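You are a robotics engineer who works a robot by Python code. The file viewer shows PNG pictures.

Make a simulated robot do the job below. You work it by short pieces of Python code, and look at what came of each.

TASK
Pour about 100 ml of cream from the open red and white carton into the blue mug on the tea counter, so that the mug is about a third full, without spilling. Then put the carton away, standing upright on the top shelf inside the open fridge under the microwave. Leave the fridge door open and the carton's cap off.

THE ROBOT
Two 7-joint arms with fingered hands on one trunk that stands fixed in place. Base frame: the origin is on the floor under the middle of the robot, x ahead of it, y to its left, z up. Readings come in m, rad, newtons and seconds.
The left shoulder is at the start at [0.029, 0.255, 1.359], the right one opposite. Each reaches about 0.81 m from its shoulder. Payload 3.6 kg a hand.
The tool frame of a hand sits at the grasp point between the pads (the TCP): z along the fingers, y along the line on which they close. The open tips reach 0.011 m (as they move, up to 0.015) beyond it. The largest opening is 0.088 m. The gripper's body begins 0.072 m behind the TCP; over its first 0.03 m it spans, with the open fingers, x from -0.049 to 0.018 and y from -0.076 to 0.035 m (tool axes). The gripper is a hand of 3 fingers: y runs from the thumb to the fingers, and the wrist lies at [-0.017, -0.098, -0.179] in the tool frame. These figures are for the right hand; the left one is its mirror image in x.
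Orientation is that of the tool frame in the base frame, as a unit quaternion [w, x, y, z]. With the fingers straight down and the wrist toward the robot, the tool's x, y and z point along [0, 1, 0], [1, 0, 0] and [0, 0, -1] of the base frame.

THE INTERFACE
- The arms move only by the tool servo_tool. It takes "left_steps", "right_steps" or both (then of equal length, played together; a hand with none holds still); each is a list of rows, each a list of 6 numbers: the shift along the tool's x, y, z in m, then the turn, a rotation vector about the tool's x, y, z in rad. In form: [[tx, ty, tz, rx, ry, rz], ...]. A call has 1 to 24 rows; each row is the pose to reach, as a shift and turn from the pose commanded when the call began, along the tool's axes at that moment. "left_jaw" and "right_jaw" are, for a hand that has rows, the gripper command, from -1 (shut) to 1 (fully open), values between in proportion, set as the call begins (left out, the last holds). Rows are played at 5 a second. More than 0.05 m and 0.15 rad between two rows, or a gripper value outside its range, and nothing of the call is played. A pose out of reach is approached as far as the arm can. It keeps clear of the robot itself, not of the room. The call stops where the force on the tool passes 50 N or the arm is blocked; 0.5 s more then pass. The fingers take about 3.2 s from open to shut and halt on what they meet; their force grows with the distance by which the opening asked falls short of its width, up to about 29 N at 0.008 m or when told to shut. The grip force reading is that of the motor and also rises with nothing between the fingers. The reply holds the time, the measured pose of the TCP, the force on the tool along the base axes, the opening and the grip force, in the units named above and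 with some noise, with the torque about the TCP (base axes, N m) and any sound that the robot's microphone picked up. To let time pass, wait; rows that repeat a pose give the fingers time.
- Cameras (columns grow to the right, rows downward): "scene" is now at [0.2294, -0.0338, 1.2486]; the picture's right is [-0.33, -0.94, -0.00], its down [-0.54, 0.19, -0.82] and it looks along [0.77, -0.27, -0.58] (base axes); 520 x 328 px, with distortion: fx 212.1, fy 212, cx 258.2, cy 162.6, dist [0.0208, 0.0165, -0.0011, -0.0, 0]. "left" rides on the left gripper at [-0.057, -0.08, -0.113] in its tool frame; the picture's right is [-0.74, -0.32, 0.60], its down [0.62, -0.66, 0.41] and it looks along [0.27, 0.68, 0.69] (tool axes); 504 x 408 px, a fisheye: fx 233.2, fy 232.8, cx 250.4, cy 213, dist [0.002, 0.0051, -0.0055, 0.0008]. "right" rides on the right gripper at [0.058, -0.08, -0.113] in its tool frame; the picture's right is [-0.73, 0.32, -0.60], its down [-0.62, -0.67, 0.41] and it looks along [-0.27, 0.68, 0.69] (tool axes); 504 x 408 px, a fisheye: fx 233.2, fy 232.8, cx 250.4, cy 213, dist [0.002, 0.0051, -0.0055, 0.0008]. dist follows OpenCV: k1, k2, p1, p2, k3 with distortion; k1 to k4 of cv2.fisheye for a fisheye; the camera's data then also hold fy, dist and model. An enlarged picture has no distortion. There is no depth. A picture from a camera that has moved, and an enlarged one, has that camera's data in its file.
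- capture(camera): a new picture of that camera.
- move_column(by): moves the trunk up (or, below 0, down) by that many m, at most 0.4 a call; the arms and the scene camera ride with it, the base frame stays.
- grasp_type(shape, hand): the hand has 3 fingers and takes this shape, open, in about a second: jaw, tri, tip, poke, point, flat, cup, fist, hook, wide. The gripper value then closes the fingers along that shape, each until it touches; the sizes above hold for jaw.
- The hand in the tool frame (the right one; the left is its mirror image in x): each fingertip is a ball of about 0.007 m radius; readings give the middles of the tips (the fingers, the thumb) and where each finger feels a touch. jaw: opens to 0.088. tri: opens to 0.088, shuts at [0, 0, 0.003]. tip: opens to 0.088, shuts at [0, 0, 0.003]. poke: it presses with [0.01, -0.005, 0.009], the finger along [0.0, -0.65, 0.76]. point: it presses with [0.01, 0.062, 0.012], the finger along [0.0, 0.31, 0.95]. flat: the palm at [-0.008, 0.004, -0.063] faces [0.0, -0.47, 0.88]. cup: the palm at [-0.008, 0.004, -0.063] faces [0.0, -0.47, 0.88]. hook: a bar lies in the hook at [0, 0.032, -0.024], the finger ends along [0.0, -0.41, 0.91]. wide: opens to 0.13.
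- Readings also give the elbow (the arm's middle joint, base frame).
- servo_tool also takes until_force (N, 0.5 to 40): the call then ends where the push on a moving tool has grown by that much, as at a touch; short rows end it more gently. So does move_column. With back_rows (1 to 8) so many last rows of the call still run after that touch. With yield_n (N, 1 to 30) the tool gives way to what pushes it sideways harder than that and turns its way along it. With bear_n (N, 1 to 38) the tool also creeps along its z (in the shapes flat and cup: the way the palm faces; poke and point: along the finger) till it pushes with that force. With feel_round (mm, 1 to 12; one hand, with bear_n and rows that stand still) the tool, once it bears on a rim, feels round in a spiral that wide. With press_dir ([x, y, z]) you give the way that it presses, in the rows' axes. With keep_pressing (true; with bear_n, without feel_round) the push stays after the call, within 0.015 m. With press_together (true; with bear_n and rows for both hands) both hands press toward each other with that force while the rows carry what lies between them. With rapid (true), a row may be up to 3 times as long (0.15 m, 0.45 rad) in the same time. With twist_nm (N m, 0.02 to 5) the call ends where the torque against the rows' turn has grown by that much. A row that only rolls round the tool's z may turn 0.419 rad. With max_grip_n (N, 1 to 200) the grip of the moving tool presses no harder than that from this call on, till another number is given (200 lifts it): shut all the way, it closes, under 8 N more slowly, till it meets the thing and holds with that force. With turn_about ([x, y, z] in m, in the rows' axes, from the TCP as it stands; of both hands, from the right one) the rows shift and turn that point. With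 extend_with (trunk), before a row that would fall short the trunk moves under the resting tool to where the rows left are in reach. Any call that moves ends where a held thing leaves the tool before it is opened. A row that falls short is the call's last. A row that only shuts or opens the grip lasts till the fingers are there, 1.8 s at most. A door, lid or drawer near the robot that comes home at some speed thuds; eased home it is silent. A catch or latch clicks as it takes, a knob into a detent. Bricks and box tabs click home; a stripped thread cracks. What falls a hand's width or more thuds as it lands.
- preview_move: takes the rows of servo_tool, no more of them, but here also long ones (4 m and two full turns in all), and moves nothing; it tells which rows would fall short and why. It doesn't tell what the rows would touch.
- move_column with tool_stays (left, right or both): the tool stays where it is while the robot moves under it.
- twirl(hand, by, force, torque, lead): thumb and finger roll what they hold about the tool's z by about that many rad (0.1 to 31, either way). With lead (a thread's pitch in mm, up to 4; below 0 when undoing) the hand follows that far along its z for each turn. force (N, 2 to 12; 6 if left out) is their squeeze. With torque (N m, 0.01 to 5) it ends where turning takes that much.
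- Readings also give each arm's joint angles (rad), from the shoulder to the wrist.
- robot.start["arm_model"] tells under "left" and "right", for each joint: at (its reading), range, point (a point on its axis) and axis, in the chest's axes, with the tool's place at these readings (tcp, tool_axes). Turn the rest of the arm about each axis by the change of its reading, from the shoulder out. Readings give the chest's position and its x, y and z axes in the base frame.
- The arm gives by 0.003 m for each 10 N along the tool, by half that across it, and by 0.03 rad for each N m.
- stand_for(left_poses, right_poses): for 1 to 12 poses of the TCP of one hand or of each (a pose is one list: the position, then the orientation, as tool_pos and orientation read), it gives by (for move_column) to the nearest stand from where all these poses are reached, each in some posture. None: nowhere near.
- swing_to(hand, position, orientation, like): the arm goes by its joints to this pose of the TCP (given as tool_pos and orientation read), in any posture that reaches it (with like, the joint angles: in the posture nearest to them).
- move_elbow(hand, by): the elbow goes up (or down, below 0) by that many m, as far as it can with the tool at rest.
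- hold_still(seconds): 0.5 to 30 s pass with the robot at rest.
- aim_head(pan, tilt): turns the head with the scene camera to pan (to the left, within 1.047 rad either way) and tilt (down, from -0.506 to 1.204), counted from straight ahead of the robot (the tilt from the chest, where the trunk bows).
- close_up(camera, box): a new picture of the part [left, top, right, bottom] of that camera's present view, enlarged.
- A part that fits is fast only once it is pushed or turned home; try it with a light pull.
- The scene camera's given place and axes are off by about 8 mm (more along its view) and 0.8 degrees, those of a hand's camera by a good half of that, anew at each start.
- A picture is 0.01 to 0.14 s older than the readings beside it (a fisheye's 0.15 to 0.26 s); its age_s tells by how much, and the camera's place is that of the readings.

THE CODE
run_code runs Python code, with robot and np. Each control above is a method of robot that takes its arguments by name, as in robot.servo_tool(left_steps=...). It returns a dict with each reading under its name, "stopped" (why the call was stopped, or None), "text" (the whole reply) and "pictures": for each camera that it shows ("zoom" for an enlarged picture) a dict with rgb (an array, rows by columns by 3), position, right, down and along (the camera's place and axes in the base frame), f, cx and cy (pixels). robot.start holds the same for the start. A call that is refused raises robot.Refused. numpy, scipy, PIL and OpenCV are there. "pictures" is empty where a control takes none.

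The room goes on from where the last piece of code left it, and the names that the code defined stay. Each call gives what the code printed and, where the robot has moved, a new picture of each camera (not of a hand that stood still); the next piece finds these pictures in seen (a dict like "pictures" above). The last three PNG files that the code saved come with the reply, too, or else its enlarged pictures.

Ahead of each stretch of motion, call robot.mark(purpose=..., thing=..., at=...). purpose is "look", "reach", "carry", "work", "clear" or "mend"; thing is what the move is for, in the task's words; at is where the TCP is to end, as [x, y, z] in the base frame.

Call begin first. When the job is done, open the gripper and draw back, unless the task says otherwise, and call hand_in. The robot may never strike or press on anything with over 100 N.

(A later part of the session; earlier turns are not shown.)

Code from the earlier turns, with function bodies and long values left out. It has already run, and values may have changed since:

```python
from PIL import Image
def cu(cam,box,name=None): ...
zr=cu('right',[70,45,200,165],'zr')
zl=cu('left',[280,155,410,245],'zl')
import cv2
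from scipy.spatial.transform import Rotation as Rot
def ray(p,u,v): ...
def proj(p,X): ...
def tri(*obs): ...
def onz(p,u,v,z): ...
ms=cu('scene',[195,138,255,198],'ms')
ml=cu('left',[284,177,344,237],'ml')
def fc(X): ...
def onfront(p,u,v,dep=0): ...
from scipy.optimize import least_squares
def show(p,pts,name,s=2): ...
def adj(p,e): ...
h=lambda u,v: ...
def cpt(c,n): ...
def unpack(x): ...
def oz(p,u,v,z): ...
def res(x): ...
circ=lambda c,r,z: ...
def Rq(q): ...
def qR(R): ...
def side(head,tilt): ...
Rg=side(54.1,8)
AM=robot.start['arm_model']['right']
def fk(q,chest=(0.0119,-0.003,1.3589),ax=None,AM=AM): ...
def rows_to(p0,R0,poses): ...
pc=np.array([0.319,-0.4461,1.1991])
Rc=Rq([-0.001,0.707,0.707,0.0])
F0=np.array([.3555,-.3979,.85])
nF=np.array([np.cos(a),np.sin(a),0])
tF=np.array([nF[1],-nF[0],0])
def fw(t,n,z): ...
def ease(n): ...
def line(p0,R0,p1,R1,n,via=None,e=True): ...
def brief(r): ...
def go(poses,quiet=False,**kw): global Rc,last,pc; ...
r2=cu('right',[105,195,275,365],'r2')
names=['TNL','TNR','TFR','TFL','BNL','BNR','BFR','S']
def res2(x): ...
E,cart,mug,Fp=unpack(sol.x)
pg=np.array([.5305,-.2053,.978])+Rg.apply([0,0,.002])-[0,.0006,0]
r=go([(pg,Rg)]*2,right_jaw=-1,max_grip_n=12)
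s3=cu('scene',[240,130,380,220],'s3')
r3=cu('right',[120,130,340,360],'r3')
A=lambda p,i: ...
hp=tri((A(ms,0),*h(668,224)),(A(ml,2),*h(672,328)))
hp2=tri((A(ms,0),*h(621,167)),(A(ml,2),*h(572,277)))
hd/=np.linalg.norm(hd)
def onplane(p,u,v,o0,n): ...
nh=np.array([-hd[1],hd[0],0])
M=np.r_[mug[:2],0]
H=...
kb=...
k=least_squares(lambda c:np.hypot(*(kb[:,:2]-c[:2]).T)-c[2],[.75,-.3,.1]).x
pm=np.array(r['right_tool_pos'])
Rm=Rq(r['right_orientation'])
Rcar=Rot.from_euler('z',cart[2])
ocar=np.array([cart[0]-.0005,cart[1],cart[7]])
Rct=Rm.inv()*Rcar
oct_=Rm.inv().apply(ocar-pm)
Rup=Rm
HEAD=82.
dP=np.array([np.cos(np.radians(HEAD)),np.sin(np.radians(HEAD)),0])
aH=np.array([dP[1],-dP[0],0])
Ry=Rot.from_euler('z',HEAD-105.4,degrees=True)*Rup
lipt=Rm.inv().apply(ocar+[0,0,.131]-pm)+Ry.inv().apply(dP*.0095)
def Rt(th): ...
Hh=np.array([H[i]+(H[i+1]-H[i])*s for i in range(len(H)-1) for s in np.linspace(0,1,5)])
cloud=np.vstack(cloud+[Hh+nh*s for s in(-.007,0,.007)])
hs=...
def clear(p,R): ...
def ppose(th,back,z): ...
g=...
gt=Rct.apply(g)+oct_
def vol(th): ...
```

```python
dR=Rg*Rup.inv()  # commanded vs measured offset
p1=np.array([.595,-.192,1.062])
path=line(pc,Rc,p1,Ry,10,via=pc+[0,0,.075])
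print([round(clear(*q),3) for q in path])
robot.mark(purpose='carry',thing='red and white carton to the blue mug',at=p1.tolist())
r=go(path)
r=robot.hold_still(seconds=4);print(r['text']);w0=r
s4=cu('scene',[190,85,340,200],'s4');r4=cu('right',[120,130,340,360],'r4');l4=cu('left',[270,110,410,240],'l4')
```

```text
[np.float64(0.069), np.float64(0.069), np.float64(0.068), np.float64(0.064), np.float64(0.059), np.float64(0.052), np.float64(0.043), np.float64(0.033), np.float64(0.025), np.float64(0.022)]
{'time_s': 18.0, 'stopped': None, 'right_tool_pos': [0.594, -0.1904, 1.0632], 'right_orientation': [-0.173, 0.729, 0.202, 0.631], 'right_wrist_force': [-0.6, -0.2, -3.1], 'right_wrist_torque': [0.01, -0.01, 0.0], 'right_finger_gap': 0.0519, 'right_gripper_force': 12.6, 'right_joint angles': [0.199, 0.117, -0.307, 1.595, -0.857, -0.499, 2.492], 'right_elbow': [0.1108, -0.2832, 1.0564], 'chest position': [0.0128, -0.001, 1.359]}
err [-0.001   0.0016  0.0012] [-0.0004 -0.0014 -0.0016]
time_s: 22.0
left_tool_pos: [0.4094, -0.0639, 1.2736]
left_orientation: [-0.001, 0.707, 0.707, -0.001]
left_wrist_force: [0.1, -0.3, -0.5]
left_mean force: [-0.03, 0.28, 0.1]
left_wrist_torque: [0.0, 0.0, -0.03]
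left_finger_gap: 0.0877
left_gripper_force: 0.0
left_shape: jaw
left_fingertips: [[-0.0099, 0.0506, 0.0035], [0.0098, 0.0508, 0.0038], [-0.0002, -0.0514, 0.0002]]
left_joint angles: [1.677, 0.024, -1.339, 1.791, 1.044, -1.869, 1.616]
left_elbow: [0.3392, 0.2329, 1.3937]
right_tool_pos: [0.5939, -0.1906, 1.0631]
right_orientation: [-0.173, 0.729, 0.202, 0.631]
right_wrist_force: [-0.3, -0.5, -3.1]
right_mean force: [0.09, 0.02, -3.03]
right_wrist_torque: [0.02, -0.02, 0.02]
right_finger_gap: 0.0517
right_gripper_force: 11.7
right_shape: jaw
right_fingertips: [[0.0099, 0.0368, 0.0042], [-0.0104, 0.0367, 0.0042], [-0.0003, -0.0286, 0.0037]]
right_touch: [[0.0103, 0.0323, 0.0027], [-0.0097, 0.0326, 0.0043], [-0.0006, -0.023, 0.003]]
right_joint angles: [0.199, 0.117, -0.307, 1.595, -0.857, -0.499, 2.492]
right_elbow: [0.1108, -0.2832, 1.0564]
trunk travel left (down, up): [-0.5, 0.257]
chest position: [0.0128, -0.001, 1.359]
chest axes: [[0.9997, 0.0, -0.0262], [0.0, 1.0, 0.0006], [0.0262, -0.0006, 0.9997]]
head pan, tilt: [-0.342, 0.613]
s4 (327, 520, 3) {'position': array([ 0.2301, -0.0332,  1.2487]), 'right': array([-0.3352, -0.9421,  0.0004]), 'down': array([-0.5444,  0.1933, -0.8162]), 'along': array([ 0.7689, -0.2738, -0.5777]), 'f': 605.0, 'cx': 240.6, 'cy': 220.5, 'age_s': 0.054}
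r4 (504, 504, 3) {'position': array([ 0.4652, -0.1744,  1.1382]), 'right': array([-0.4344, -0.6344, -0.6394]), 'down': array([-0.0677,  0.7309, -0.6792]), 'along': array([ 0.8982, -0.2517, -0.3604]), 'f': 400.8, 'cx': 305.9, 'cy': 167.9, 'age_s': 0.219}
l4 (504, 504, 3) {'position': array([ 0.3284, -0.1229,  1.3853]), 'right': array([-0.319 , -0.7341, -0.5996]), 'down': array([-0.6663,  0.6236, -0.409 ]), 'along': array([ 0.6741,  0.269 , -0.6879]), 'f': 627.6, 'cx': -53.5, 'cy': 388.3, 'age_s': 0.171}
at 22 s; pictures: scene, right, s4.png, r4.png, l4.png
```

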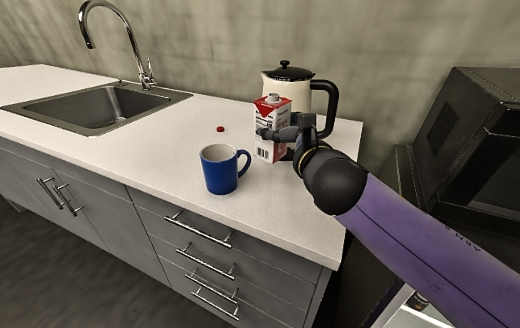

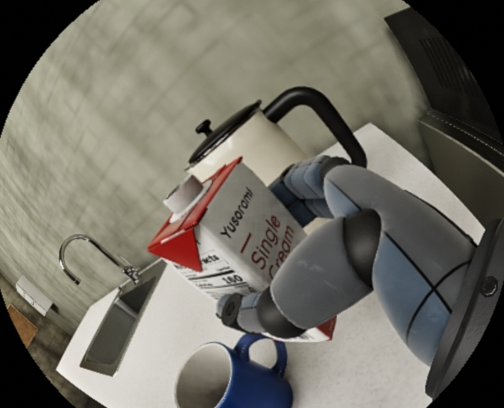

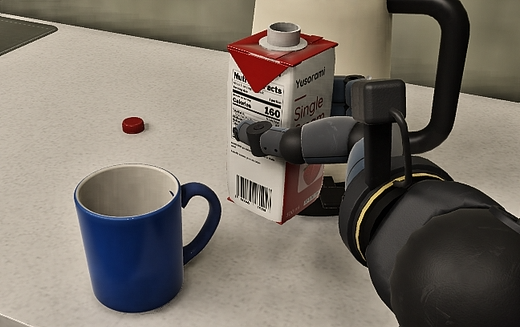

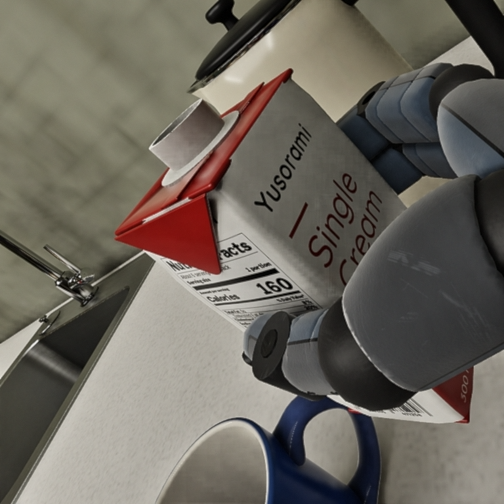

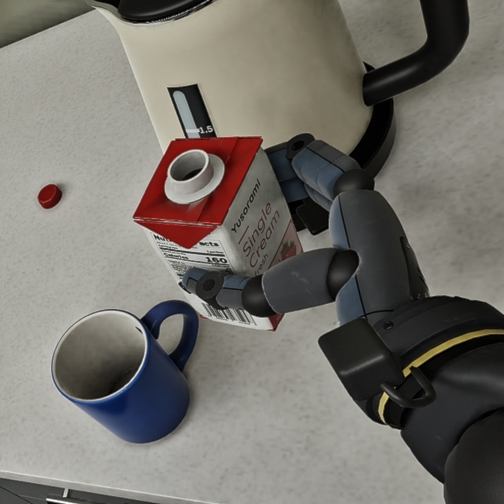

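```python
from scipy.interpolate import PchipInterpolator as PI
lip0=pc+Rc.apply(lipt);b0=(np.r_[mug[:2],0]-lip0)@dP;lat0=(lip0-np.r_[mug[:2],0])@aH;print(b0,lat0,lip0[2])
T=[0,15,28,40,50,60,70,80,90,100]
Bk=PI(T,[b0,.055,.027,.014,.010,.010,.011,.011,.011,.010])
Zl=PI(T,[lip0[2],1.140,1.128,1.103,1.083,1.069,1.059,1.051,1.046,1.043])
La=PI(T,[lat0,lat0*.5,lat0*.15,0,0,0,0,0,0,0])
def pour(t_):
    p,R=ppose(t_,float(Bk(t_)),float(Zl(t_)));return p+aH*float(La(t_))+[.001,-.001,0],R
for t_ in range(0,100,6): print(t_,pour(t_)[0],round(clear(*pour(t_)),4))
print(robot.preview_move(right_steps=rows_to(pc,Rc,[pour(t_) for t_ in range(5,100,5)]))['text'])
robot.mark(purpose='work',thing='pour cream into the blue mug',at=pour(80)[0].tolist())
r=go([pour(t_) for t_ in 48*ease(13)]);tilt=48
s5=cu('scene',[185,95,305,205],'s5');r5=cu('right',[100,130,320,360],'r5');l5=cu('left',[275,140,385,240],'l5')
```

```text
0.09953812974732817 -0.015009426738471247 1.1285079402005196
0 [ 0.596 -0.193  1.062] 0.0217
6 [ 0.6009 -0.181   1.0708] 0.0189
12 [ 0.6053 -0.171   1.0761] 0.0161
18 [ 0.6092 -0.1628  1.0781] 0.0136
24 [ 0.6128 -0.1558  1.0754] 0.0103
30 [ 0.6151 -0.1522  1.071 ] 0.009
36 [ 0.6167 -0.1507  1.0625] 0.0081
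42 [ 0.617  -0.1514  1.0544] 0.0081
48 [ 0.6168 -0.1532  1.0475] 0.008
54 [ 0.6163 -0.1567  1.0437] 0.0092
60 [ 0.6158 -0.1598  1.0422] 0.0095
66 [ 0.6154 -0.1629  1.0424] 0.0094
72 [ 0.6151 -0.165   1.0437] 0.0091
78 [ 0.6149 -0.166   1.0457] 0.0083
84 [ 0.6149 -0.1664  1.0491] 0.0083
90 [ 0.615  -0.1659  1.0534] 0.0086
96 [ 0.6152 -0.1644  1.0583] 0.0089
every row is in reach
right fingertips at the last pose, as now bent (base frame): [[0.644, -0.156, 1.084], [0.639, -0.175, 1.087], [0.599, -0.164, 1.035]]
{'time_s': 25.1, 'stopped': None, 'right_tool_pos': [0.6161, -0.1526, 1.0497], 'right_orientation': [0.123, 0.772, 0.43, 0.452], 'right_wrist_force': [-0.2, -0.9, -2.4], 'right_wrist_torque': [0.03, 0.03, -0.03], 'right_finger_gap': 0.0513, 'right_gripper_force': 11.3, 'right_joint angles': [0.438, 0.223, -0.696, 1.47, -0.944, -0.869, 2.011], 'right_elbow': [0.1738, -0.3034, 1.0825], 'chest position': [0.0131, -0.001, 1.3588]}
err [-0.0007  0.0006  0.0022] [-0.0011  0.0025  0.0017]
s5 (327, 520, 3) {'position': array([ 0.2303, -0.0331,  1.2484]), 'right': array([-0.3352, -0.9421,  0.0005]), 'down': array([-0.5446,  0.1933, -0.8161]), 'along': array([ 0.7688, -0.2738, -0.5779]), 'f': 631.9, 'cx': 298.9, 'cy': 200.8, 'age_s': 0.038}
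r5 (504, 504, 3) {'position': array([ 0.4953, -0.0808,  1.1009]), 'right': array([-0.4697, -0.8786,  0.0858]), 'down': array([-0.1721, -0.0042, -0.9851]), 'along': array([ 0.8659, -0.4775, -0.1492]), 'f': 381.7, 'cx': 355.6, 'cy': 167.0, 'age_s': 0.203}
l5 (504, 504, 3) {'position': array([ 0.3284, -0.1229,  1.3854]), 'right': array([-0.319 , -0.7341, -0.5996]), 'down': array([-0.6662,  0.6236, -0.409 ]), 'along': array([ 0.6741,  0.269 , -0.6879]), 'f': 883.9, 'cx': -94.0, 'cy': 356.2, 'age_s': 0.188}
at 25 s; pictures: scene, right, s5.png, r5.png, l5.png
```

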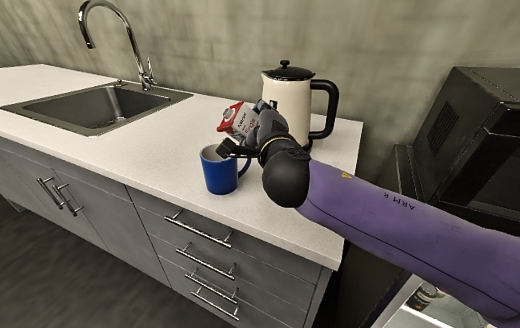

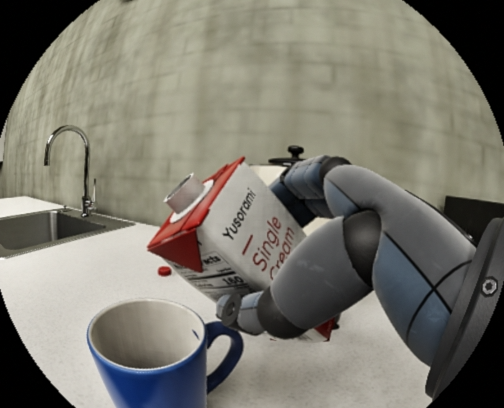

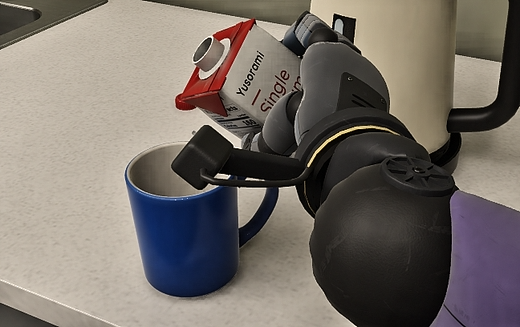

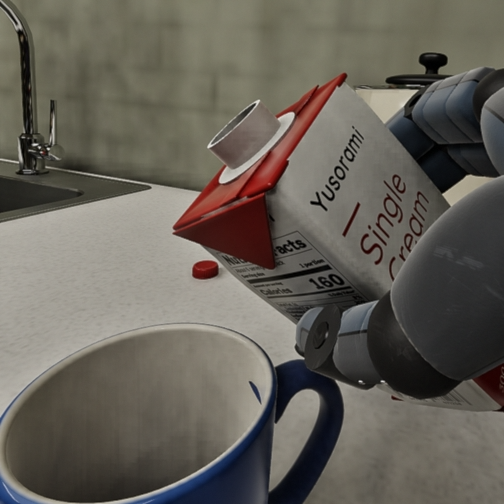

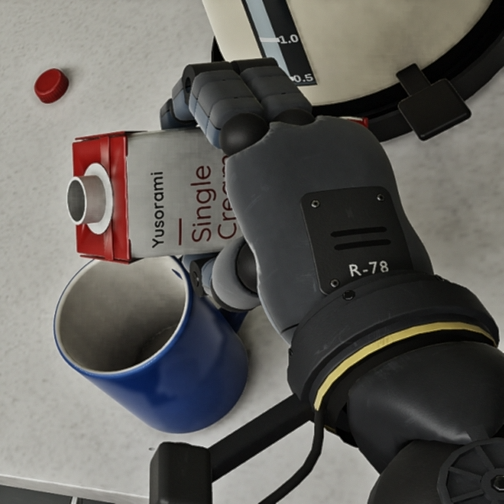

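```python
sp=tri((A(s5,0),202,49),(A(r5,1),233,123),(A(l5,2),76,200));print(sp)
pm=np.array(r['right_tool_pos']);Rm=Rq(r['right_orientation']);exp=pm+Rm.apply(oct_+Rct.apply([0,0,.131]));print(exp,mug[:2])
def snap():
    return [robot.close_up(camera=c,box=b)['pictures']['zoom'] for c,b in (('right',[90,140,290,370]),('left',[280,165,355,240]))]
def sheet(ps,name,cols=2):
    ims=[p['rgb'] for p in ps]
    while len(ims)%cols: ims.append(ims[0]*0)
    Image.fromarray(np.vstack([np.hstack(ims[i:i+cols]) for i in range(0,len(ims),cols)])).save(name+'.png')
if np.linalg.norm(sp[0]-exp)<.006:
    r=go([pour(t_) for t_ in np.linspace(48,68,11)[1:]]);tilt=68
    a=snap()
    r=robot.hold_still(seconds=1);print(r['time_s'],r['right_mean force'],[l for l in r['text'].split('\n') if 'sound' in l])
    b=snap();sheet(a+b,'p')
```

```text
(array([ 0.6211, -0.1082,  1.0951]), [0.0017, 0.0036, 0.0021])
[ 0.621  -0.1047  1.0957] [ 0.6229 -0.0879]
{'time_s': 27.7, 'stopped': None, 'right_tool_pos': [0.6142, -0.163, 1.0446], 'right_orientation': [0.245, 0.749, 0.504, 0.354], 'right_wrist_force': [-0.7, -0.6, -3.4], 'right_wrist_torque': [0.07, -0.02, 0.01], 'right_finger_gap': 0.0511, 'right_gripper_force': 12.1, 'right_joint angles': [0.478, 0.264, -0.777, 1.468, -0.953, -0.948, 1.74], 'right_elbow': [0.1829, -0.3172, 1.094], 'chest position': [0.0131, -0.001, 1.3589]}
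err [-0.0011  0.0008  0.0019] [-0.0022 -0.0016  0.0013]
29.2 [-0.15, -0.26, -2.98] []
at 29 s; pictures: scene, right, p.png
```

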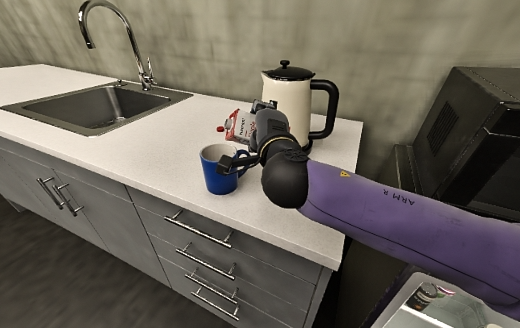

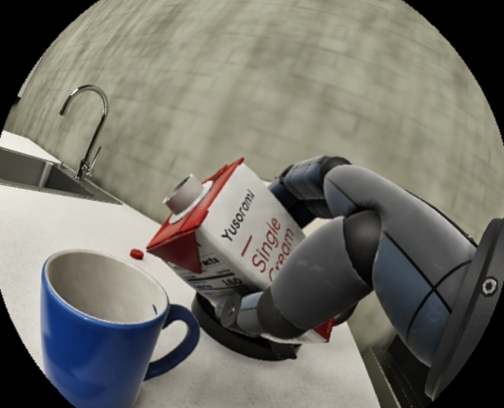

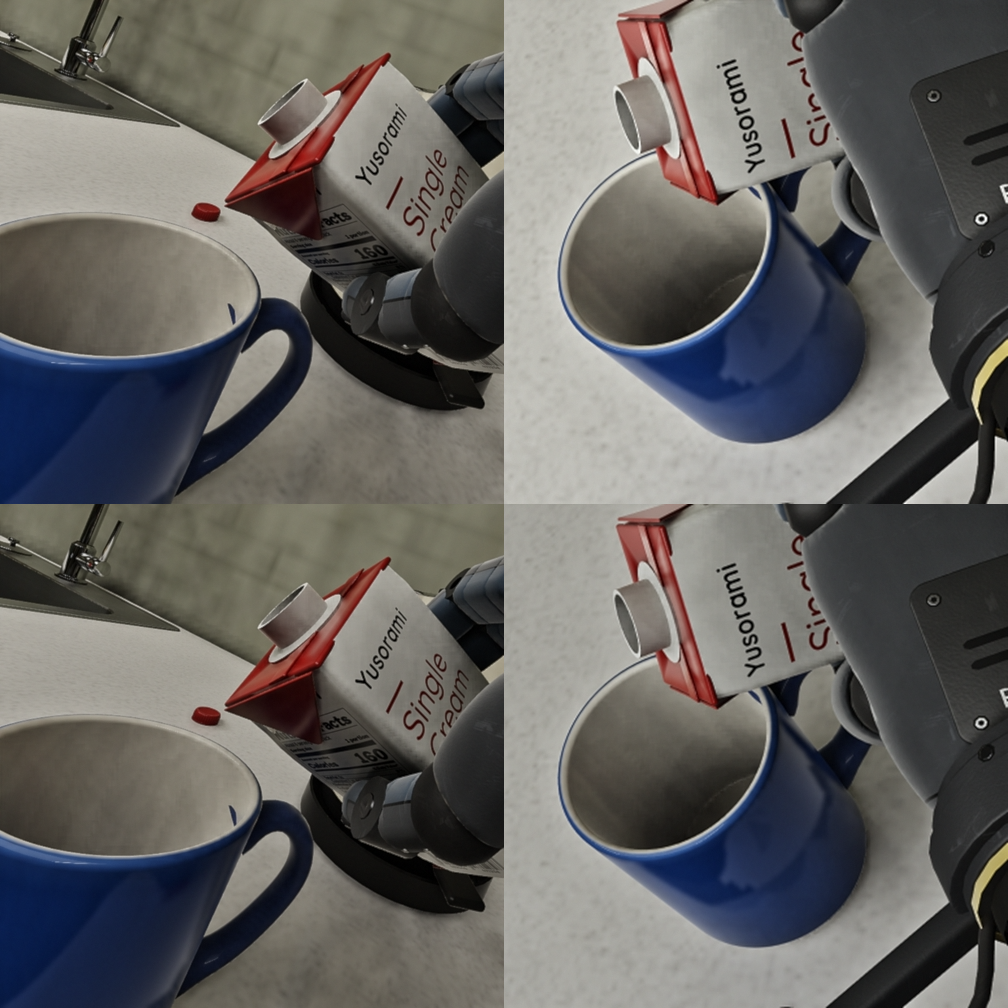

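```python
r=go([pour(t_) for t_ in np.linspace(68,75,7)[1:]]);tilt=75
a=snap()
r=robot.hold_still(seconds=1);print(r['time_s'],r['right_mean force'],[l for l in r['text'].split('\n') if 'sound' in l])
b=snap();sheet(a+b,'p')
```

```text
{'time_s': 30.9, 'stopped': None, 'right_tool_pos': [0.6152, -0.1644, 1.0467], 'right_orientation': [0.285, 0.736, 0.526, 0.316], 'right_wrist_force': [-0.1, -0.6, -3.1], 'right_wrist_torque': [0.05, 0.0, 0.02], 'right_finger_gap': 0.0511, 'right_gripper_force': 12.2, 'right_joint angles': [0.494, 0.269, -0.799, 1.47, -0.951, -0.972, 1.628], 'right_elbow': [0.1845, -0.3145, 1.097], 'chest position': [0.0132, -0.001, 1.3589]}
err [0.0002 0.0012 0.0021] [-0.0015 -0.0003  0.0005]
32.4 [-0.22, -0.26, -3.22] []
at 33 s; pictures: scene, right, p.png
```

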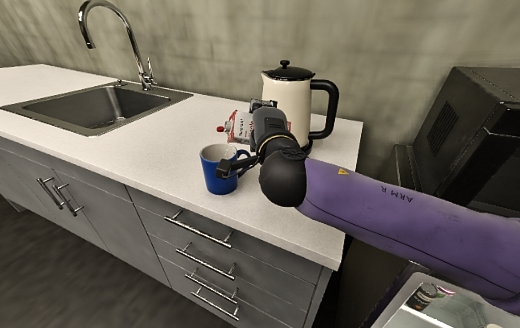

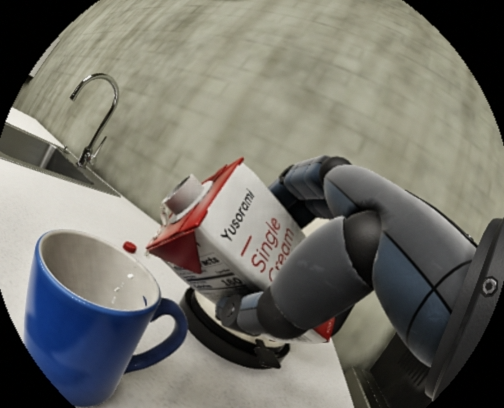

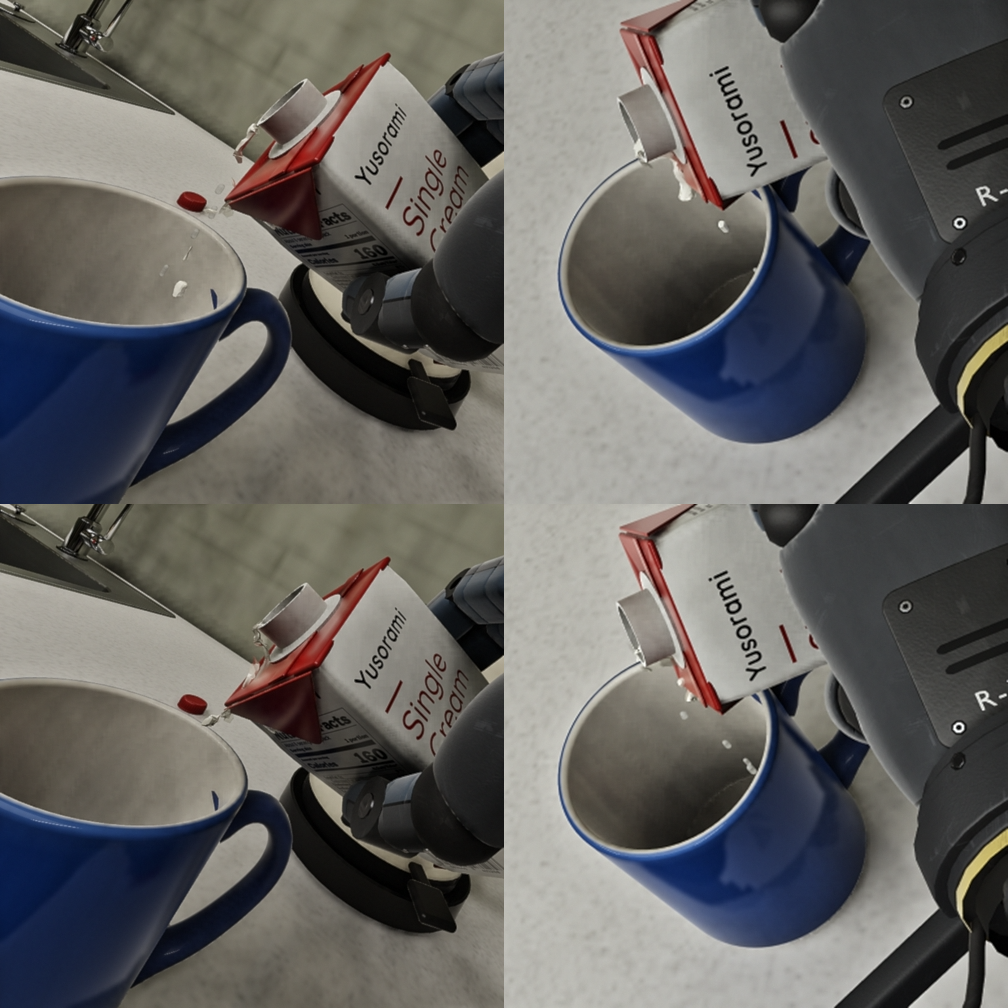

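```python
r=go([pour(t_) for t_ in np.linspace(75,82,5)[1:]]);tilt=82
ps=snap()
for i in range(2):
    r=robot.hold_still(seconds=1.2);print(r['time_s'],r['right_mean force'],[l for l in r['text'].split('\n') if 'sound' in l])
    ps+=snap()
sheet(ps[0::2]+ps[1::2],'p',3)
```

```text
{'time_s': 38.1, 'stopped': None, 'right_tool_pos': [0.6158, -0.1656, 1.0488], 'right_orientation': [0.325, 0.719, 0.547, 0.278], 'right_wrist_force': [0.4, 0.8, -3.5], 'right_wrist_torque': [0.01, -0.03, 0.0], 'right_finger_gap': 0.0511, 'right_gripper_force': 12.3, 'right_joint angles': [0.511, 0.271, -0.822, 1.468, -0.956, -0.995, 1.522], 'right_elbow': [0.191, -0.315, 1.0977], 'chest position': [0.0131, -0.001, 1.3589]}
err [0.0009 0.0007 0.0009] [-0.0025 -0.002   0.0026]
39.9 [-0.36, 0.05, -2.83] []
41.7 [-0.14, -0.04, -2.61] []
at 42 s; pictures: scene, right, p.png
```

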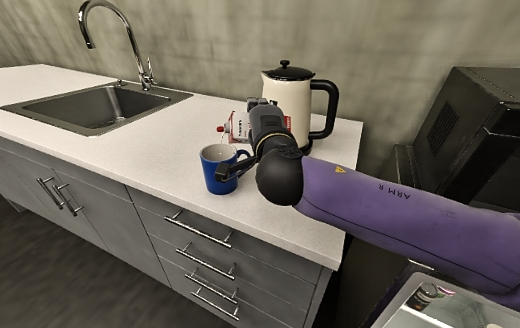

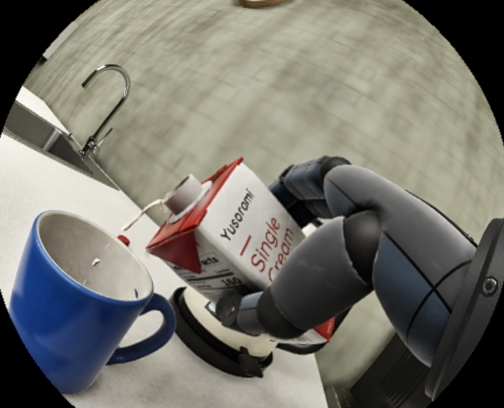

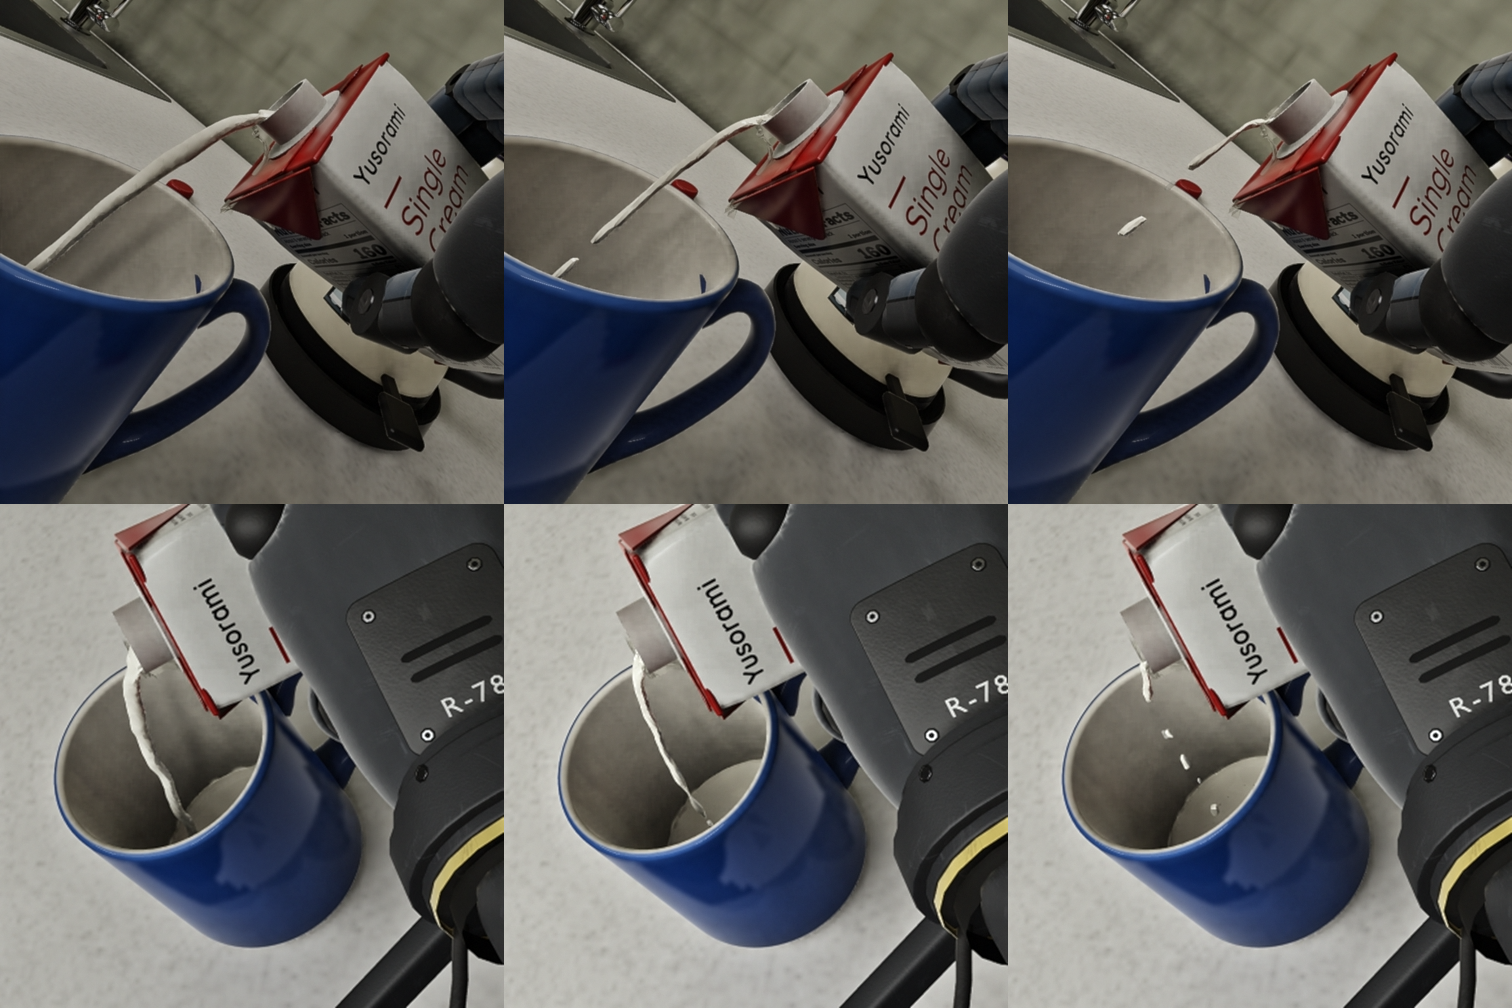

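```python
from scipy.ndimage import map_coordinates,gaussian_filter1d
def samp(p,X,ch=None):
    uv=proj(p,X);im=p['rgb'].astype(float);g=im.mean(2) if ch is None else ch(im)
    return map_coordinates(g,[uv[:,1],uv[:,0]],order=1,mode='nearest')
def rimfit(p,angs=range(30,260,8)):
    pts=[]
    for a in np.radians(list(angs)):
        rr=np.linspace(.033,.041,81);X=np.c_[mug[0]+rr*np.cos(a),mug[1]+rr*np.sin(a),np.full(81,mug[2])]
        v=gaussian_filter1d(samp(p,X,lambda im:im[...,0]),2,order=1);pts.append(X[np.argmin(v)])
    pts=np.array(pts);s=least_squares(lambda c:(np.hypot(*(pts[:,:2]-c[:2]).T)-c[2])/.0002,[mug[0],mug[1],.0375],loss='cauchy');return s.x
def level(p,rin=.035,angs=range(-30,70,10)):
    p=A(p,2);c=rimfit(p);out=[]
    for a in np.radians(list(angs)):
        zz=np.linspace(.92,.97,251);X=np.c_[np.full(251,c[0]+rin*np.cos(a)),np.full(251,c[1]+rin*np.sin(a)),zz]
        o=p['position'];Xr=o+(X-o)*((mug[2]-o[2])/(X[:,2]-o[2]))[:,None];ok=np.hypot(*(Xr[:,:2]-c[:2]).T)<.0335
        v=gaussian_filter1d(np.log(samp(p,X)+10),3,order=1);v[~ok]=0;out.append(zz[np.argmin(v)])
    return c,np.array(out)
for p in ps[1::2]:
    for rin in(.033,.034,.035,.036): print(rin,*level(p,rin))
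print(rimfit(A(ml,2)))
def up(p,box,s=4,gam=.6):
    im=(255*(p['rgb']/255.)**gam).astype(np.uint8)[box[1]:box[3],box[0]:box[2]];return cv2.resize(im,None,fx=s,fy=s,interpolation=cv2.INTER_CUBIC)
Image.fromarray(up(ps[5],(40,140,300,370))).save('a.png');Image.fromarray(up(ml,(30,70,330,360),3,.5)).save('b.png')
```

```text
0.033 [ 0.6239 -0.0889  0.0378] [0.9296 0.9294 0.929  0.929  0.9288 0.9502 0.9294 0.9282 0.939  0.9512]
0.034 [ 0.6239 -0.0889  0.0378] [0.929  0.9282 0.9276 0.9276 0.9274 0.9474 0.928  0.927  0.9376 0.9528]
0.035 [ 0.6239 -0.0889  0.0378] [0.9594 0.927  0.926  0.9262 0.926  0.9456 0.9264 0.9262 0.9394 0.9494]
0.036 [ 0.6239 -0.0889  0.0378] [0.958  0.9256 0.9246 0.9248 0.9246 0.9434 0.9246 0.9254 0.9422 0.95  ]
0.033 [ 0.6239 -0.0889  0.0378] [0.934  0.9338 0.9338 0.934  0.9344 0.9332 0.934  0.9342 0.943  0.9554]
0.034 [ 0.6239 -0.0889  0.0378] [0.9322 0.9322 0.9322 0.9326 0.933  0.9318 0.9326 0.9324 0.9414 0.955 ]
0.035 [ 0.6239 -0.0889  0.0378] [0.9306 0.9308 0.9308 0.9312 0.9316 0.9304 0.9312 0.9304 0.9576 0.9498]
0.036 [ 0.6239 -0.0889  0.0378] [0.929  0.9294 0.9294 0.9298 0.9304 0.9292 0.9298 0.9286 0.9558 0.9496]
0.033 [ 0.6239 -0.0889  0.0378] [0.9366 0.9364 0.9358 0.9364 0.9362 0.9364 0.9362 0.936  0.937  0.9604]
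0.034 [ 0.6239 -0.0889  0.0378] [0.935  0.935  0.9344 0.935  0.9348 0.935  0.9346 0.9344 0.9366 0.96  ]
0.035 [ 0.6239 -0.0889  0.0378] [0.9334 0.9334 0.933  0.9336 0.9334 0.9334 0.933  0.9328 0.92   0.9518]
0.036 [ 0.6239 -0.0889  0.0378] [0.9318 0.9318 0.9318 0.9322 0.932  0.9318 0.9316 0.931  0.9468 0.9564]
[ 0.6236 -0.0877  0.0379]
at 42 s; pictures: a.png, b.png
```

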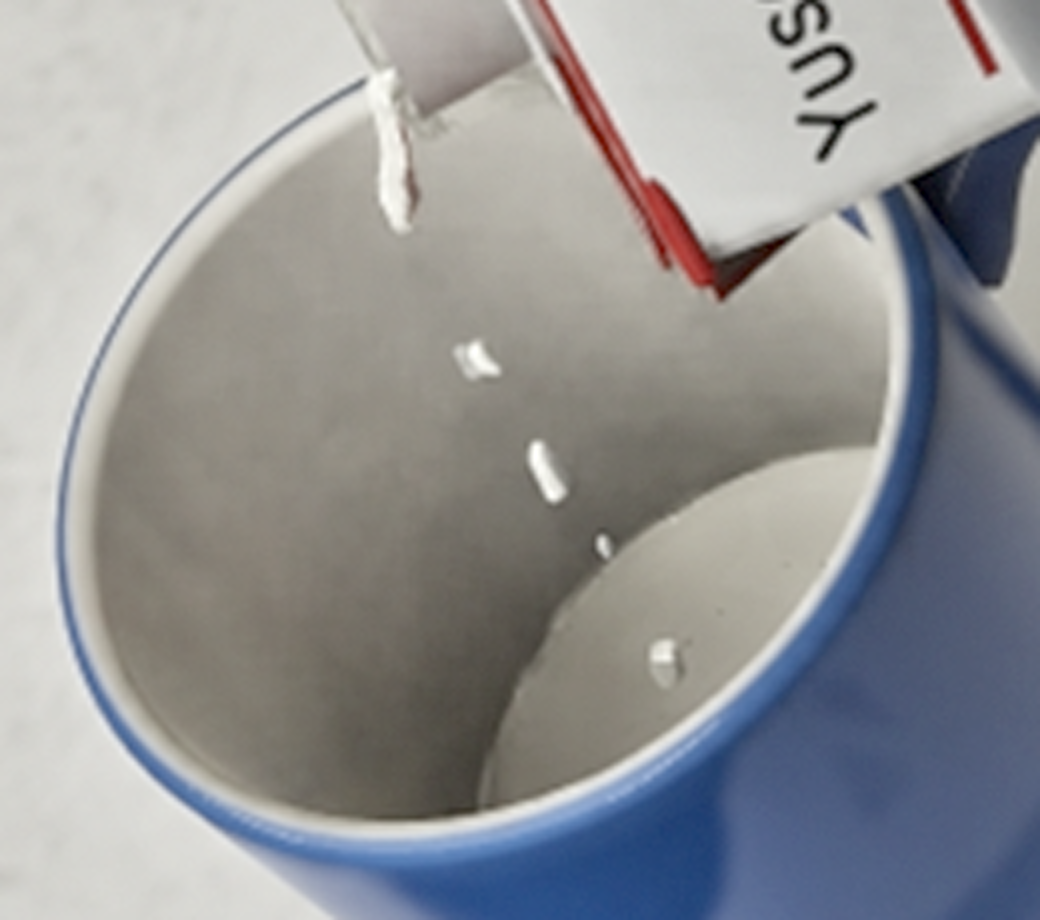

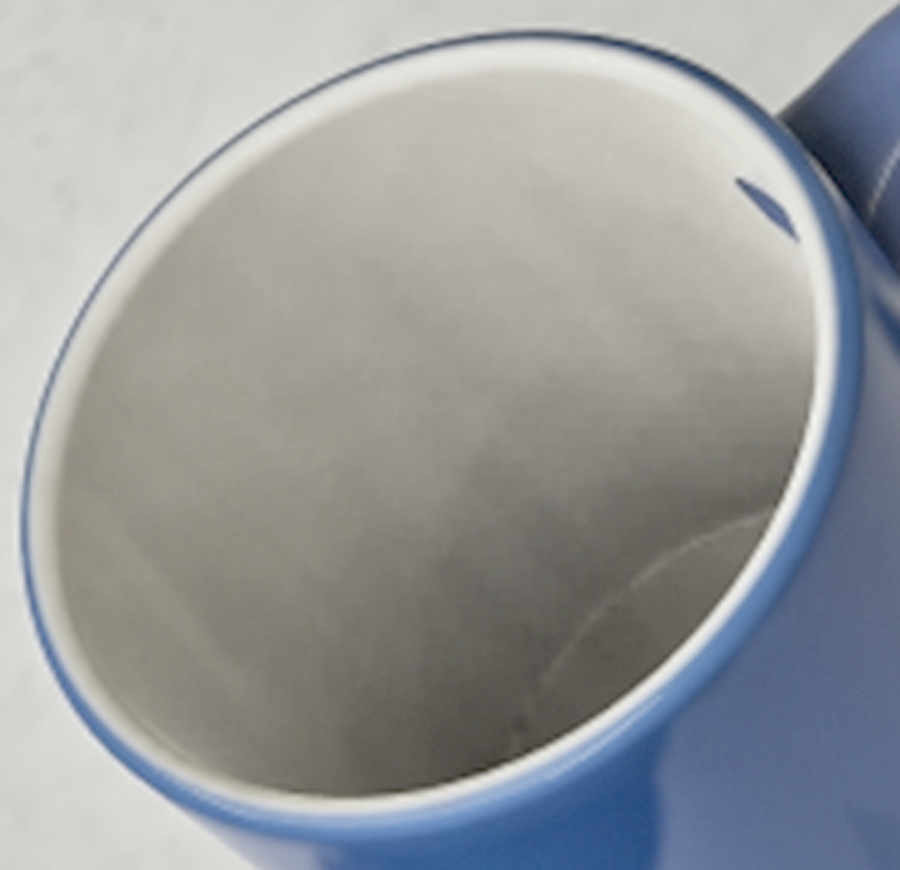

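```python
def lev():
    r=robot.close_up(camera='left',box=[280,165,355,240]);p=r['pictures']['zoom']
    c,o=level(p,.0345,range(-35,45,5));return float(np.median(o)),p
r=go([pour(t_) for t_ in np.linspace(82,88,5)[1:]]);tilt=88;t0=r['time_s']
ps=[]
for i in range(16):
    z,p=lev();ps.append(p);print(r['time_s'],round(z,4),r.get('right_mean force'))
    if z>=.9482: break
    r=robot.hold_still(seconds=.5)
r=go([pour(t_) for t_ in (83,76,69,63,60)]);tilt=60
r=robot.hold_still(seconds=3);print(r['time_s'],r['right_mean force'])
z,p=lev();print(z,level(p,.0345))
sheet([ps[0],ps[len(ps)//2],ps[-1],p],'p')
```

```text
{'time_s': 47.4, 'stopped': None, 'right_tool_pos': [0.6146, -0.1666, 1.0525], 'right_orientation': [0.356, 0.704, 0.562, 0.246], 'right_wrist_force': [0.1, 0.1, -2.2], 'right_wrist_torque': [0.04, 0.0, 0.0], 'right_finger_gap': 0.0511, 'right_gripper_force': 12.1, 'right_joint angles': [0.525, 0.272, -0.843, 1.47, -0.958, -1.016, 1.428], 'right_elbow': [0.1953, -0.3187, 1.1005], 'chest position': [0.013, -0.0009, 1.3589]}
err [-0.0003 -0.0004  0.0006] [ 0.0034 -0.0028  0.0028]
47.4 0.9394 None
48.4 0.9426 [0.18, 0.24, -2.71]
49.3 0.945 [0.19, -0.02, -2.28]
50.2 0.9467 [0.1, -0.28, -2.59]
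51.3 0.9482 [-0.07, 0.08, -2.51]
{'time_s': 53.0, 'stopped': None, 'right_tool_pos': [0.6159, -0.1587, 1.0442], 'right_orientation': [0.197, 0.761, 0.475, 0.396], 'right_wrist_force': [0.0, 1.0, -1.8], 'right_wrist_torque': [0.02, 0.02, -0.01], 'right_finger_gap': 0.0511, 'right_gripper_force': 12.0, 'right_joint angles': [0.457, 0.243, -0.737, 1.461, -0.96, -0.909, 1.855], 'right_elbow': [0.1769, -0.3122, 1.0899], 'chest position': [0.0129, -0.0009, 1.3586]}
err [0.0001 0.0011 0.002 ] [ 0.0002 -0.0025  0.    ]
56.1 [-0.06, -0.1, -2.05]
0.949 (array([ 0.6239, -0.0889,  0.0378]), array([0.9492, 0.949 , 0.949 , 0.9488, 0.9488, 0.9488, 0.9496, 0.949 , 0.9486, 0.9488]))
at 56 s; pictures: scene, right, p.png
```

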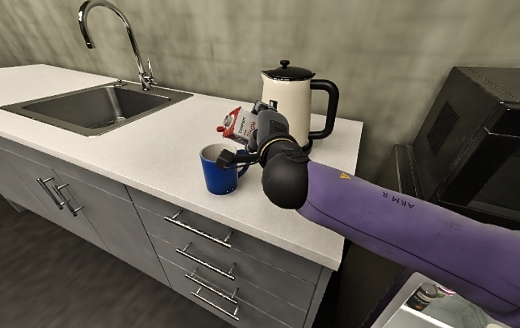

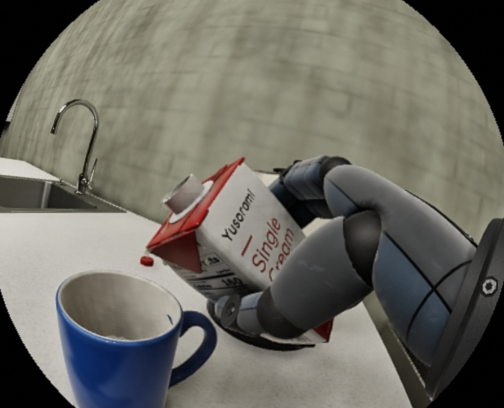

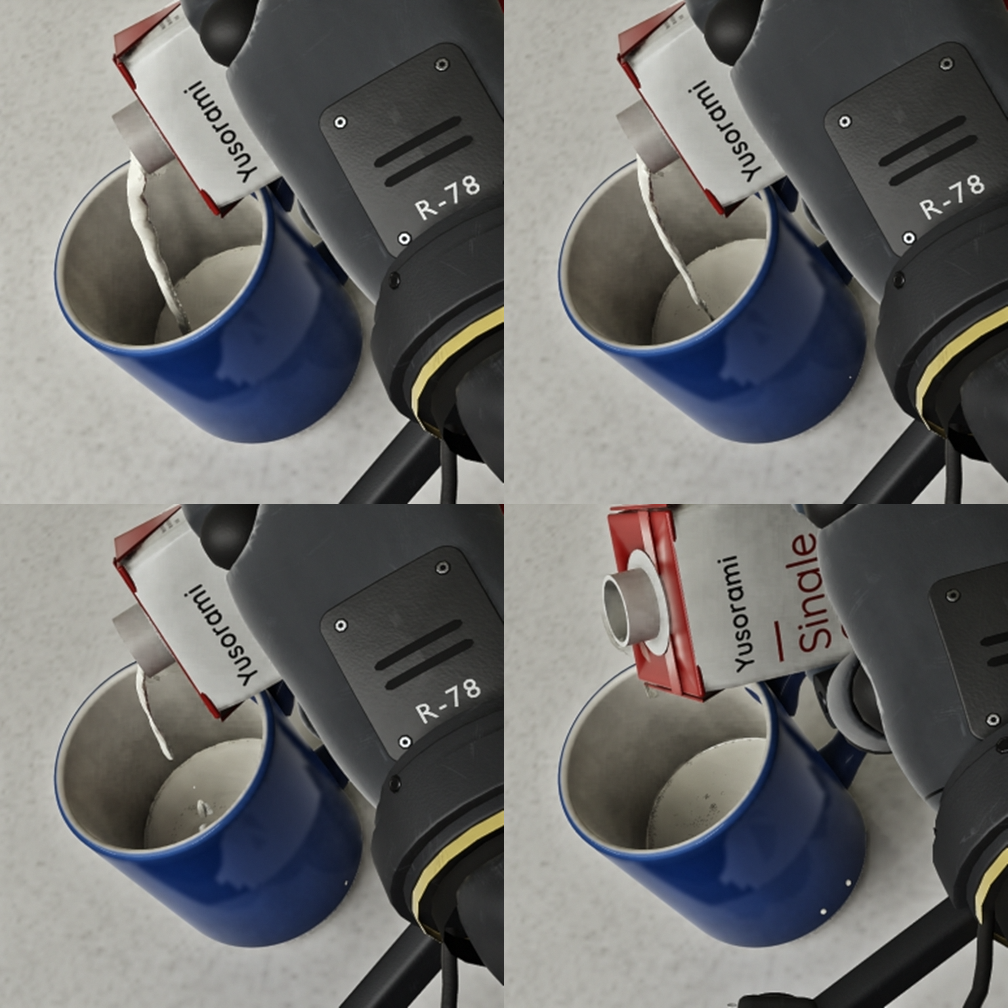

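```python
s6=cu('scene',[190,150,270,205],'s6')
def upright(head): return Rot.from_euler('z',head-54.1,degrees=True)*Rup
def fc(X): X=np.array(X);return np.array([(X-F0)@tF,(X-F0)@nF,X[2]]).round(3)
rng=np.array(AM['range'])
def ik(p,R,q,dz=0,w=.01):
    f=lambda x:(lambda o:np.r_[(o[0]-p)*10,(o[1]*R.inv()).as_rotvec()*2,(x-q)*w])(fk(x,chest=np.array([.012,-.001,1.359+dz])))
    return least_squares(f,np.clip(q,rng[:,0]+.01,rng[:,1]-.01),bounds=rng.T).x
back=[pour(t_) for t_ in (58,53)]
pA=np.array([.55,-.215,1.065]);RA=upright(30)
seg1=line(pc,Rc,pA,RA,10,via=[.61,-.195,1.065],e=False)
print([round(clear(*q),3) for q in seg1])
for hd_,z_ in ((-20,1.03),(-35,1.03),(-20,.98),(-35,.98)):
    pB=fw(.29,-.08,z_);RB=upright(hd_)
    seg2=line(pA,RA,pB,RB,14,via=[.33,-.40,1.05],e=False)
    print(hd_,z_,robot.preview_move(right_steps=rows_to(pc,Rc,seg1+seg2))['text'])
    q=np.array(r['right_joint angles'])
    for p_,R_ in (seg1+seg2)[1::2]: q=ik(p_,R_,q)
    print(q,fc(fk(q)[2][3]))
    dz=.70-z_
    q=ik(fw(.29,.14,.66),RB,q,dz);print(dz,q,[fc(x) for x in fk(q,chest=np.array([.012,-.001,1.359+dz]))[2][[3,5,6]]])
```

```text
s6 (327, 520, 3) {'position': array([ 0.2302, -0.0331,  1.2483]), 'right': array([-0.3352, -0.9421,  0.0005]), 'down': array([-0.5445,  0.1933, -0.8162]), 'along': array([ 0.7689, -0.2738, -0.5778]), 'f': 1261.2, 'cx': 427.2, 'cy': 74.9, 'age_s': 0.024}
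[np.float64(0.017), np.float64(0.024), np.float64(0.029), np.float64(0.034), np.float64(0.039), np.float64(0.044), np.float64(0.05), np.float64(0.056), np.float64(0.063), np.float64(0.072)]
-20 1.03 right hand would fall short: row 19, 20, 21, 22, 23, 24 (row 19: the arm would meet the robot's body; short by 0.027 m and 0.035 rad; another posture of the arm reaches the last pose; with extend_with the robot looks for a place from which the rows are in reach)
right fingertips at the last pose, as now bent (base frame): [[0.083, -0.575, 1.041], [0.081, -0.575, 1.021], [0.103, -0.513, 1.031]]
[-0.8183 -0.3922  0.8743  2.0796  0.4223  0.1778  1.4995] [ 0.221 -0.544  1.148]
-0.33000000000000007 [-0.2552  0.084   0.9896  1.546   0.34   -0.0075  1.4207] [array([ 0.222, -0.341,  0.728]), array([ 0.283, -0.064,  0.669]), array([ 0.293, -0.011,  0.663])]
-35 1.03 right hand would fall short: row 19, 20, 21, 22, 23, 24 (row 19: the arm would meet the robot's body; short by 0.028 m and 0.052 rad; another posture of the arm reaches the last pose; with extend_with the robot looks for a place from which the rows are in reach)
right fingertips at the last pose, as now bent (base frame): [[0.074, -0.572, 1.041], [0.072, -0.571, 1.021], [0.11, -0.517, 1.031]]
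[-0.7913 -0.4014  0.7583  2.23   -1.1543 -0.4085  3.002 ] [ 0.211 -0.541  1.141]
-0.33000000000000007 [-0.2109  0.0536  0.8814  1.5901 -1.2671 -0.374   3.002 ] [array([ 0.203, -0.339,  0.723]), array([ 0.23 , -0.055,  0.669]), array([ 0.254, -0.006,  0.663])]
-20 0.98 right hand would fall short: row 18, 19, 20, 21, 22, 23, 24 (row 18: the arm would meet the robot's body; short by 0.018 m and 0.035 rad; another posture of the arm reaches the last pose; with extend_with the robot looks for a place from which the rows are in reach)
right fingertips at the last pose, as now bent (base frame): [[0.083, -0.576, 0.991], [0.081, -0.575, 0.971], [0.103, -0.513, 0.981]]
[-0.715  -0.3808  0.8996  1.8845  0.1507  0.2949  1.7096] [ 0.208 -0.526  1.127]
-0.28 [-0.2131  0.1144  0.9643  1.321   0.1152  0.1705  1.6307] [array([ 0.218, -0.325,  0.777]), array([ 0.283, -0.064,  0.669]), array([ 0.293, -0.011,  0.663])]
-35 0.98 right hand would fall short: row 18, 19, 20, 21, 22, 23, 24 (row 18: the arm would meet the robot's body; short by 0.021 m and 0.035 rad; another posture of the arm reaches the last pose; with extend_with the robot looks for a place from which the rows are in reach)
right fingertips at the last pose, as now bent (base frame): [[0.074, -0.573, 0.991], [0.072, -0.571, 0.971], [0.11, -0.517, 0.981]]
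[-0.7058 -0.4014  0.799   2.0933 -1.1863 -0.3435  3.002 ] [ 0.198 -0.528  1.125]
-0.28 [ 0.052  -0.072   1.2101  1.452  -1.5697 -0.0533  3.002 ] [array([ 0.126, -0.313,  0.767]), array([ 0.231, -0.055,  0.687]), array([ 0.255, -0.006,  0.678])]
at 56 s; pictures: scene, s6.png
```

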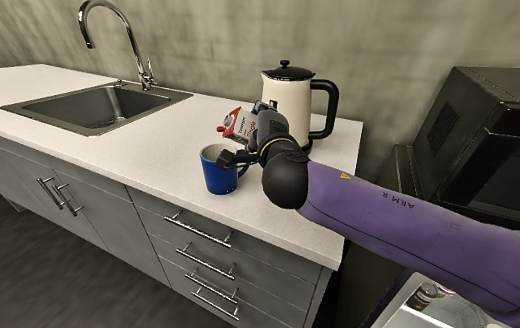

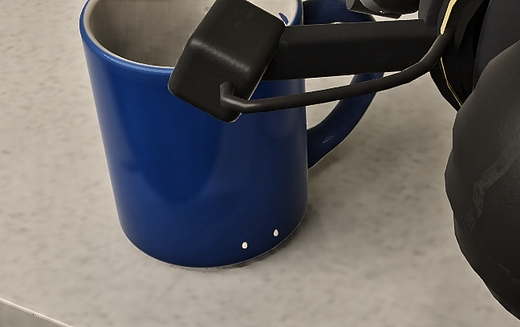

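```python
pA=np.array([.55,-.225,1.065]);RA=upright(36)
seg1=line(pc,Rc,pA,RA,10,via=[.61,-.195,1.065],e=False)
for hd_,t_,z_ in ((0,.28,1.03),(10,.28,1.03),(20,.26,1.03),(0,.28,.98),(10,.26,.98)):
    pB=fw(t_,-.07,z_);RB=upright(hd_)
    seg2=line(pA,RA,pB,RB,14,via=[.33,-.42,1.05],e=False)
    seg2=[(p_,upright(36+(hd_-36)*((i+1)/14)**2)) for i,(p_,_) in enumerate(seg2)]
    print(hd_,z_,robot.preview_move(right_steps=rows_to(pc,Rc,seg1+seg2))['text'])
    q=np.array(r['right_joint angles'])
    for p_,R_ in (seg1+seg2)[1::2]: q=ik(p_,R_,q)
    print(q,fc(fk(q)[2][3]))
    dz=.70-z_
    q=ik(fw(t_,.14,.66),RB,q,dz);print(dz,q,[fc(x) for x in fk(q,chest=np.array([.012,-.001,1.359+dz]))[2][[3,5,6]]])
```

```text
0 1.03 every row is in reach
right fingertips at the last pose, as now bent (base frame): [[0.11, -0.576, 1.041], [0.107, -0.576, 1.021], [0.107, -0.51, 1.031]]
[-0.8548 -0.2313  0.9473  1.946  -0.5495  0.4227  2.5498] [ 0.269 -0.52   1.149]
-0.33000000000000007 [-0.4483  0.3087  0.8626  1.3927 -0.5752  0.287   2.5763] [array([ 0.3  , -0.325,  0.762]), array([ 0.343, -0.055,  0.669]), array([ 0.334, -0.001,  0.663])]
10 1.03 every row is in reach
right fingertips at the last pose, as now bent (base frame): [[0.116, -0.575, 1.041], [0.113, -0.575, 1.021], [0.102, -0.51, 1.031]]
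[-0.9207 -0.1015  0.9214  1.8535 -0.4925  0.5702  2.5537] [ 0.308 -0.502  1.162]
-0.33000000000000007 [-0.4883  0.4274  0.8244  1.2556 -0.5205  0.4912  2.591 ] [array([ 0.324, -0.303,  0.78 ]), array([ 0.376, -0.041,  0.669]), array([0.358, 0.011, 0.663])]
20 1.03 every row is in reach
right fingertips at the last pose, as now bent (base frame): [[0.137, -0.558, 1.041], [0.134, -0.559, 1.021], [0.111, -0.497, 1.031]]
[-0.9582  0.0066  0.8699  1.8077 -0.474   0.6752  2.5508] [ 0.335 -0.483  1.17 ]
-0.33000000000000007 [-0.4832  0.5246  0.7569  1.1486 -0.5007  0.6589  2.5981] [array([ 0.334, -0.278,  0.792]), array([ 0.386, -0.021,  0.669]), array([0.359, 0.026, 0.663])]
0 0.98 every row is in reach
right fingertips at the last pose, as now bent (base frame): [[0.11, -0.576, 0.991], [0.107, -0.576, 0.971], [0.107, -0.51, 0.981]]
[-0.7455 -0.2238  0.9593  1.7548 -0.5279  0.5341  2.4322] [ 0.253 -0.502  1.125]
-0.28 [-0.3127  0.2909  0.9021  1.1511 -0.5605  0.4561  2.4213] [array([ 0.271, -0.304,  0.797]), array([ 0.343, -0.055,  0.669]), array([ 0.334, -0.001,  0.663])]
10 0.98 every row is in reach
right fingertips at the last pose, as now bent (base frame): [[0.131, -0.561, 0.991], [0.128, -0.561, 0.971], [0.117, -0.496, 0.981]]
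[-0.8034 -0.1198  0.8839  1.7137 -0.5106  0.6288  2.4411] [ 0.285 -0.489  1.134]
-0.28 [-0.3363  0.3898  0.8123  1.0583 -0.539   0.5992  2.4535] [array([ 0.29 , -0.285,  0.81 ]), array([ 0.356, -0.041,  0.669]), array([0.338, 0.011, 0.663])]
at 56 s; pictures: scene
```

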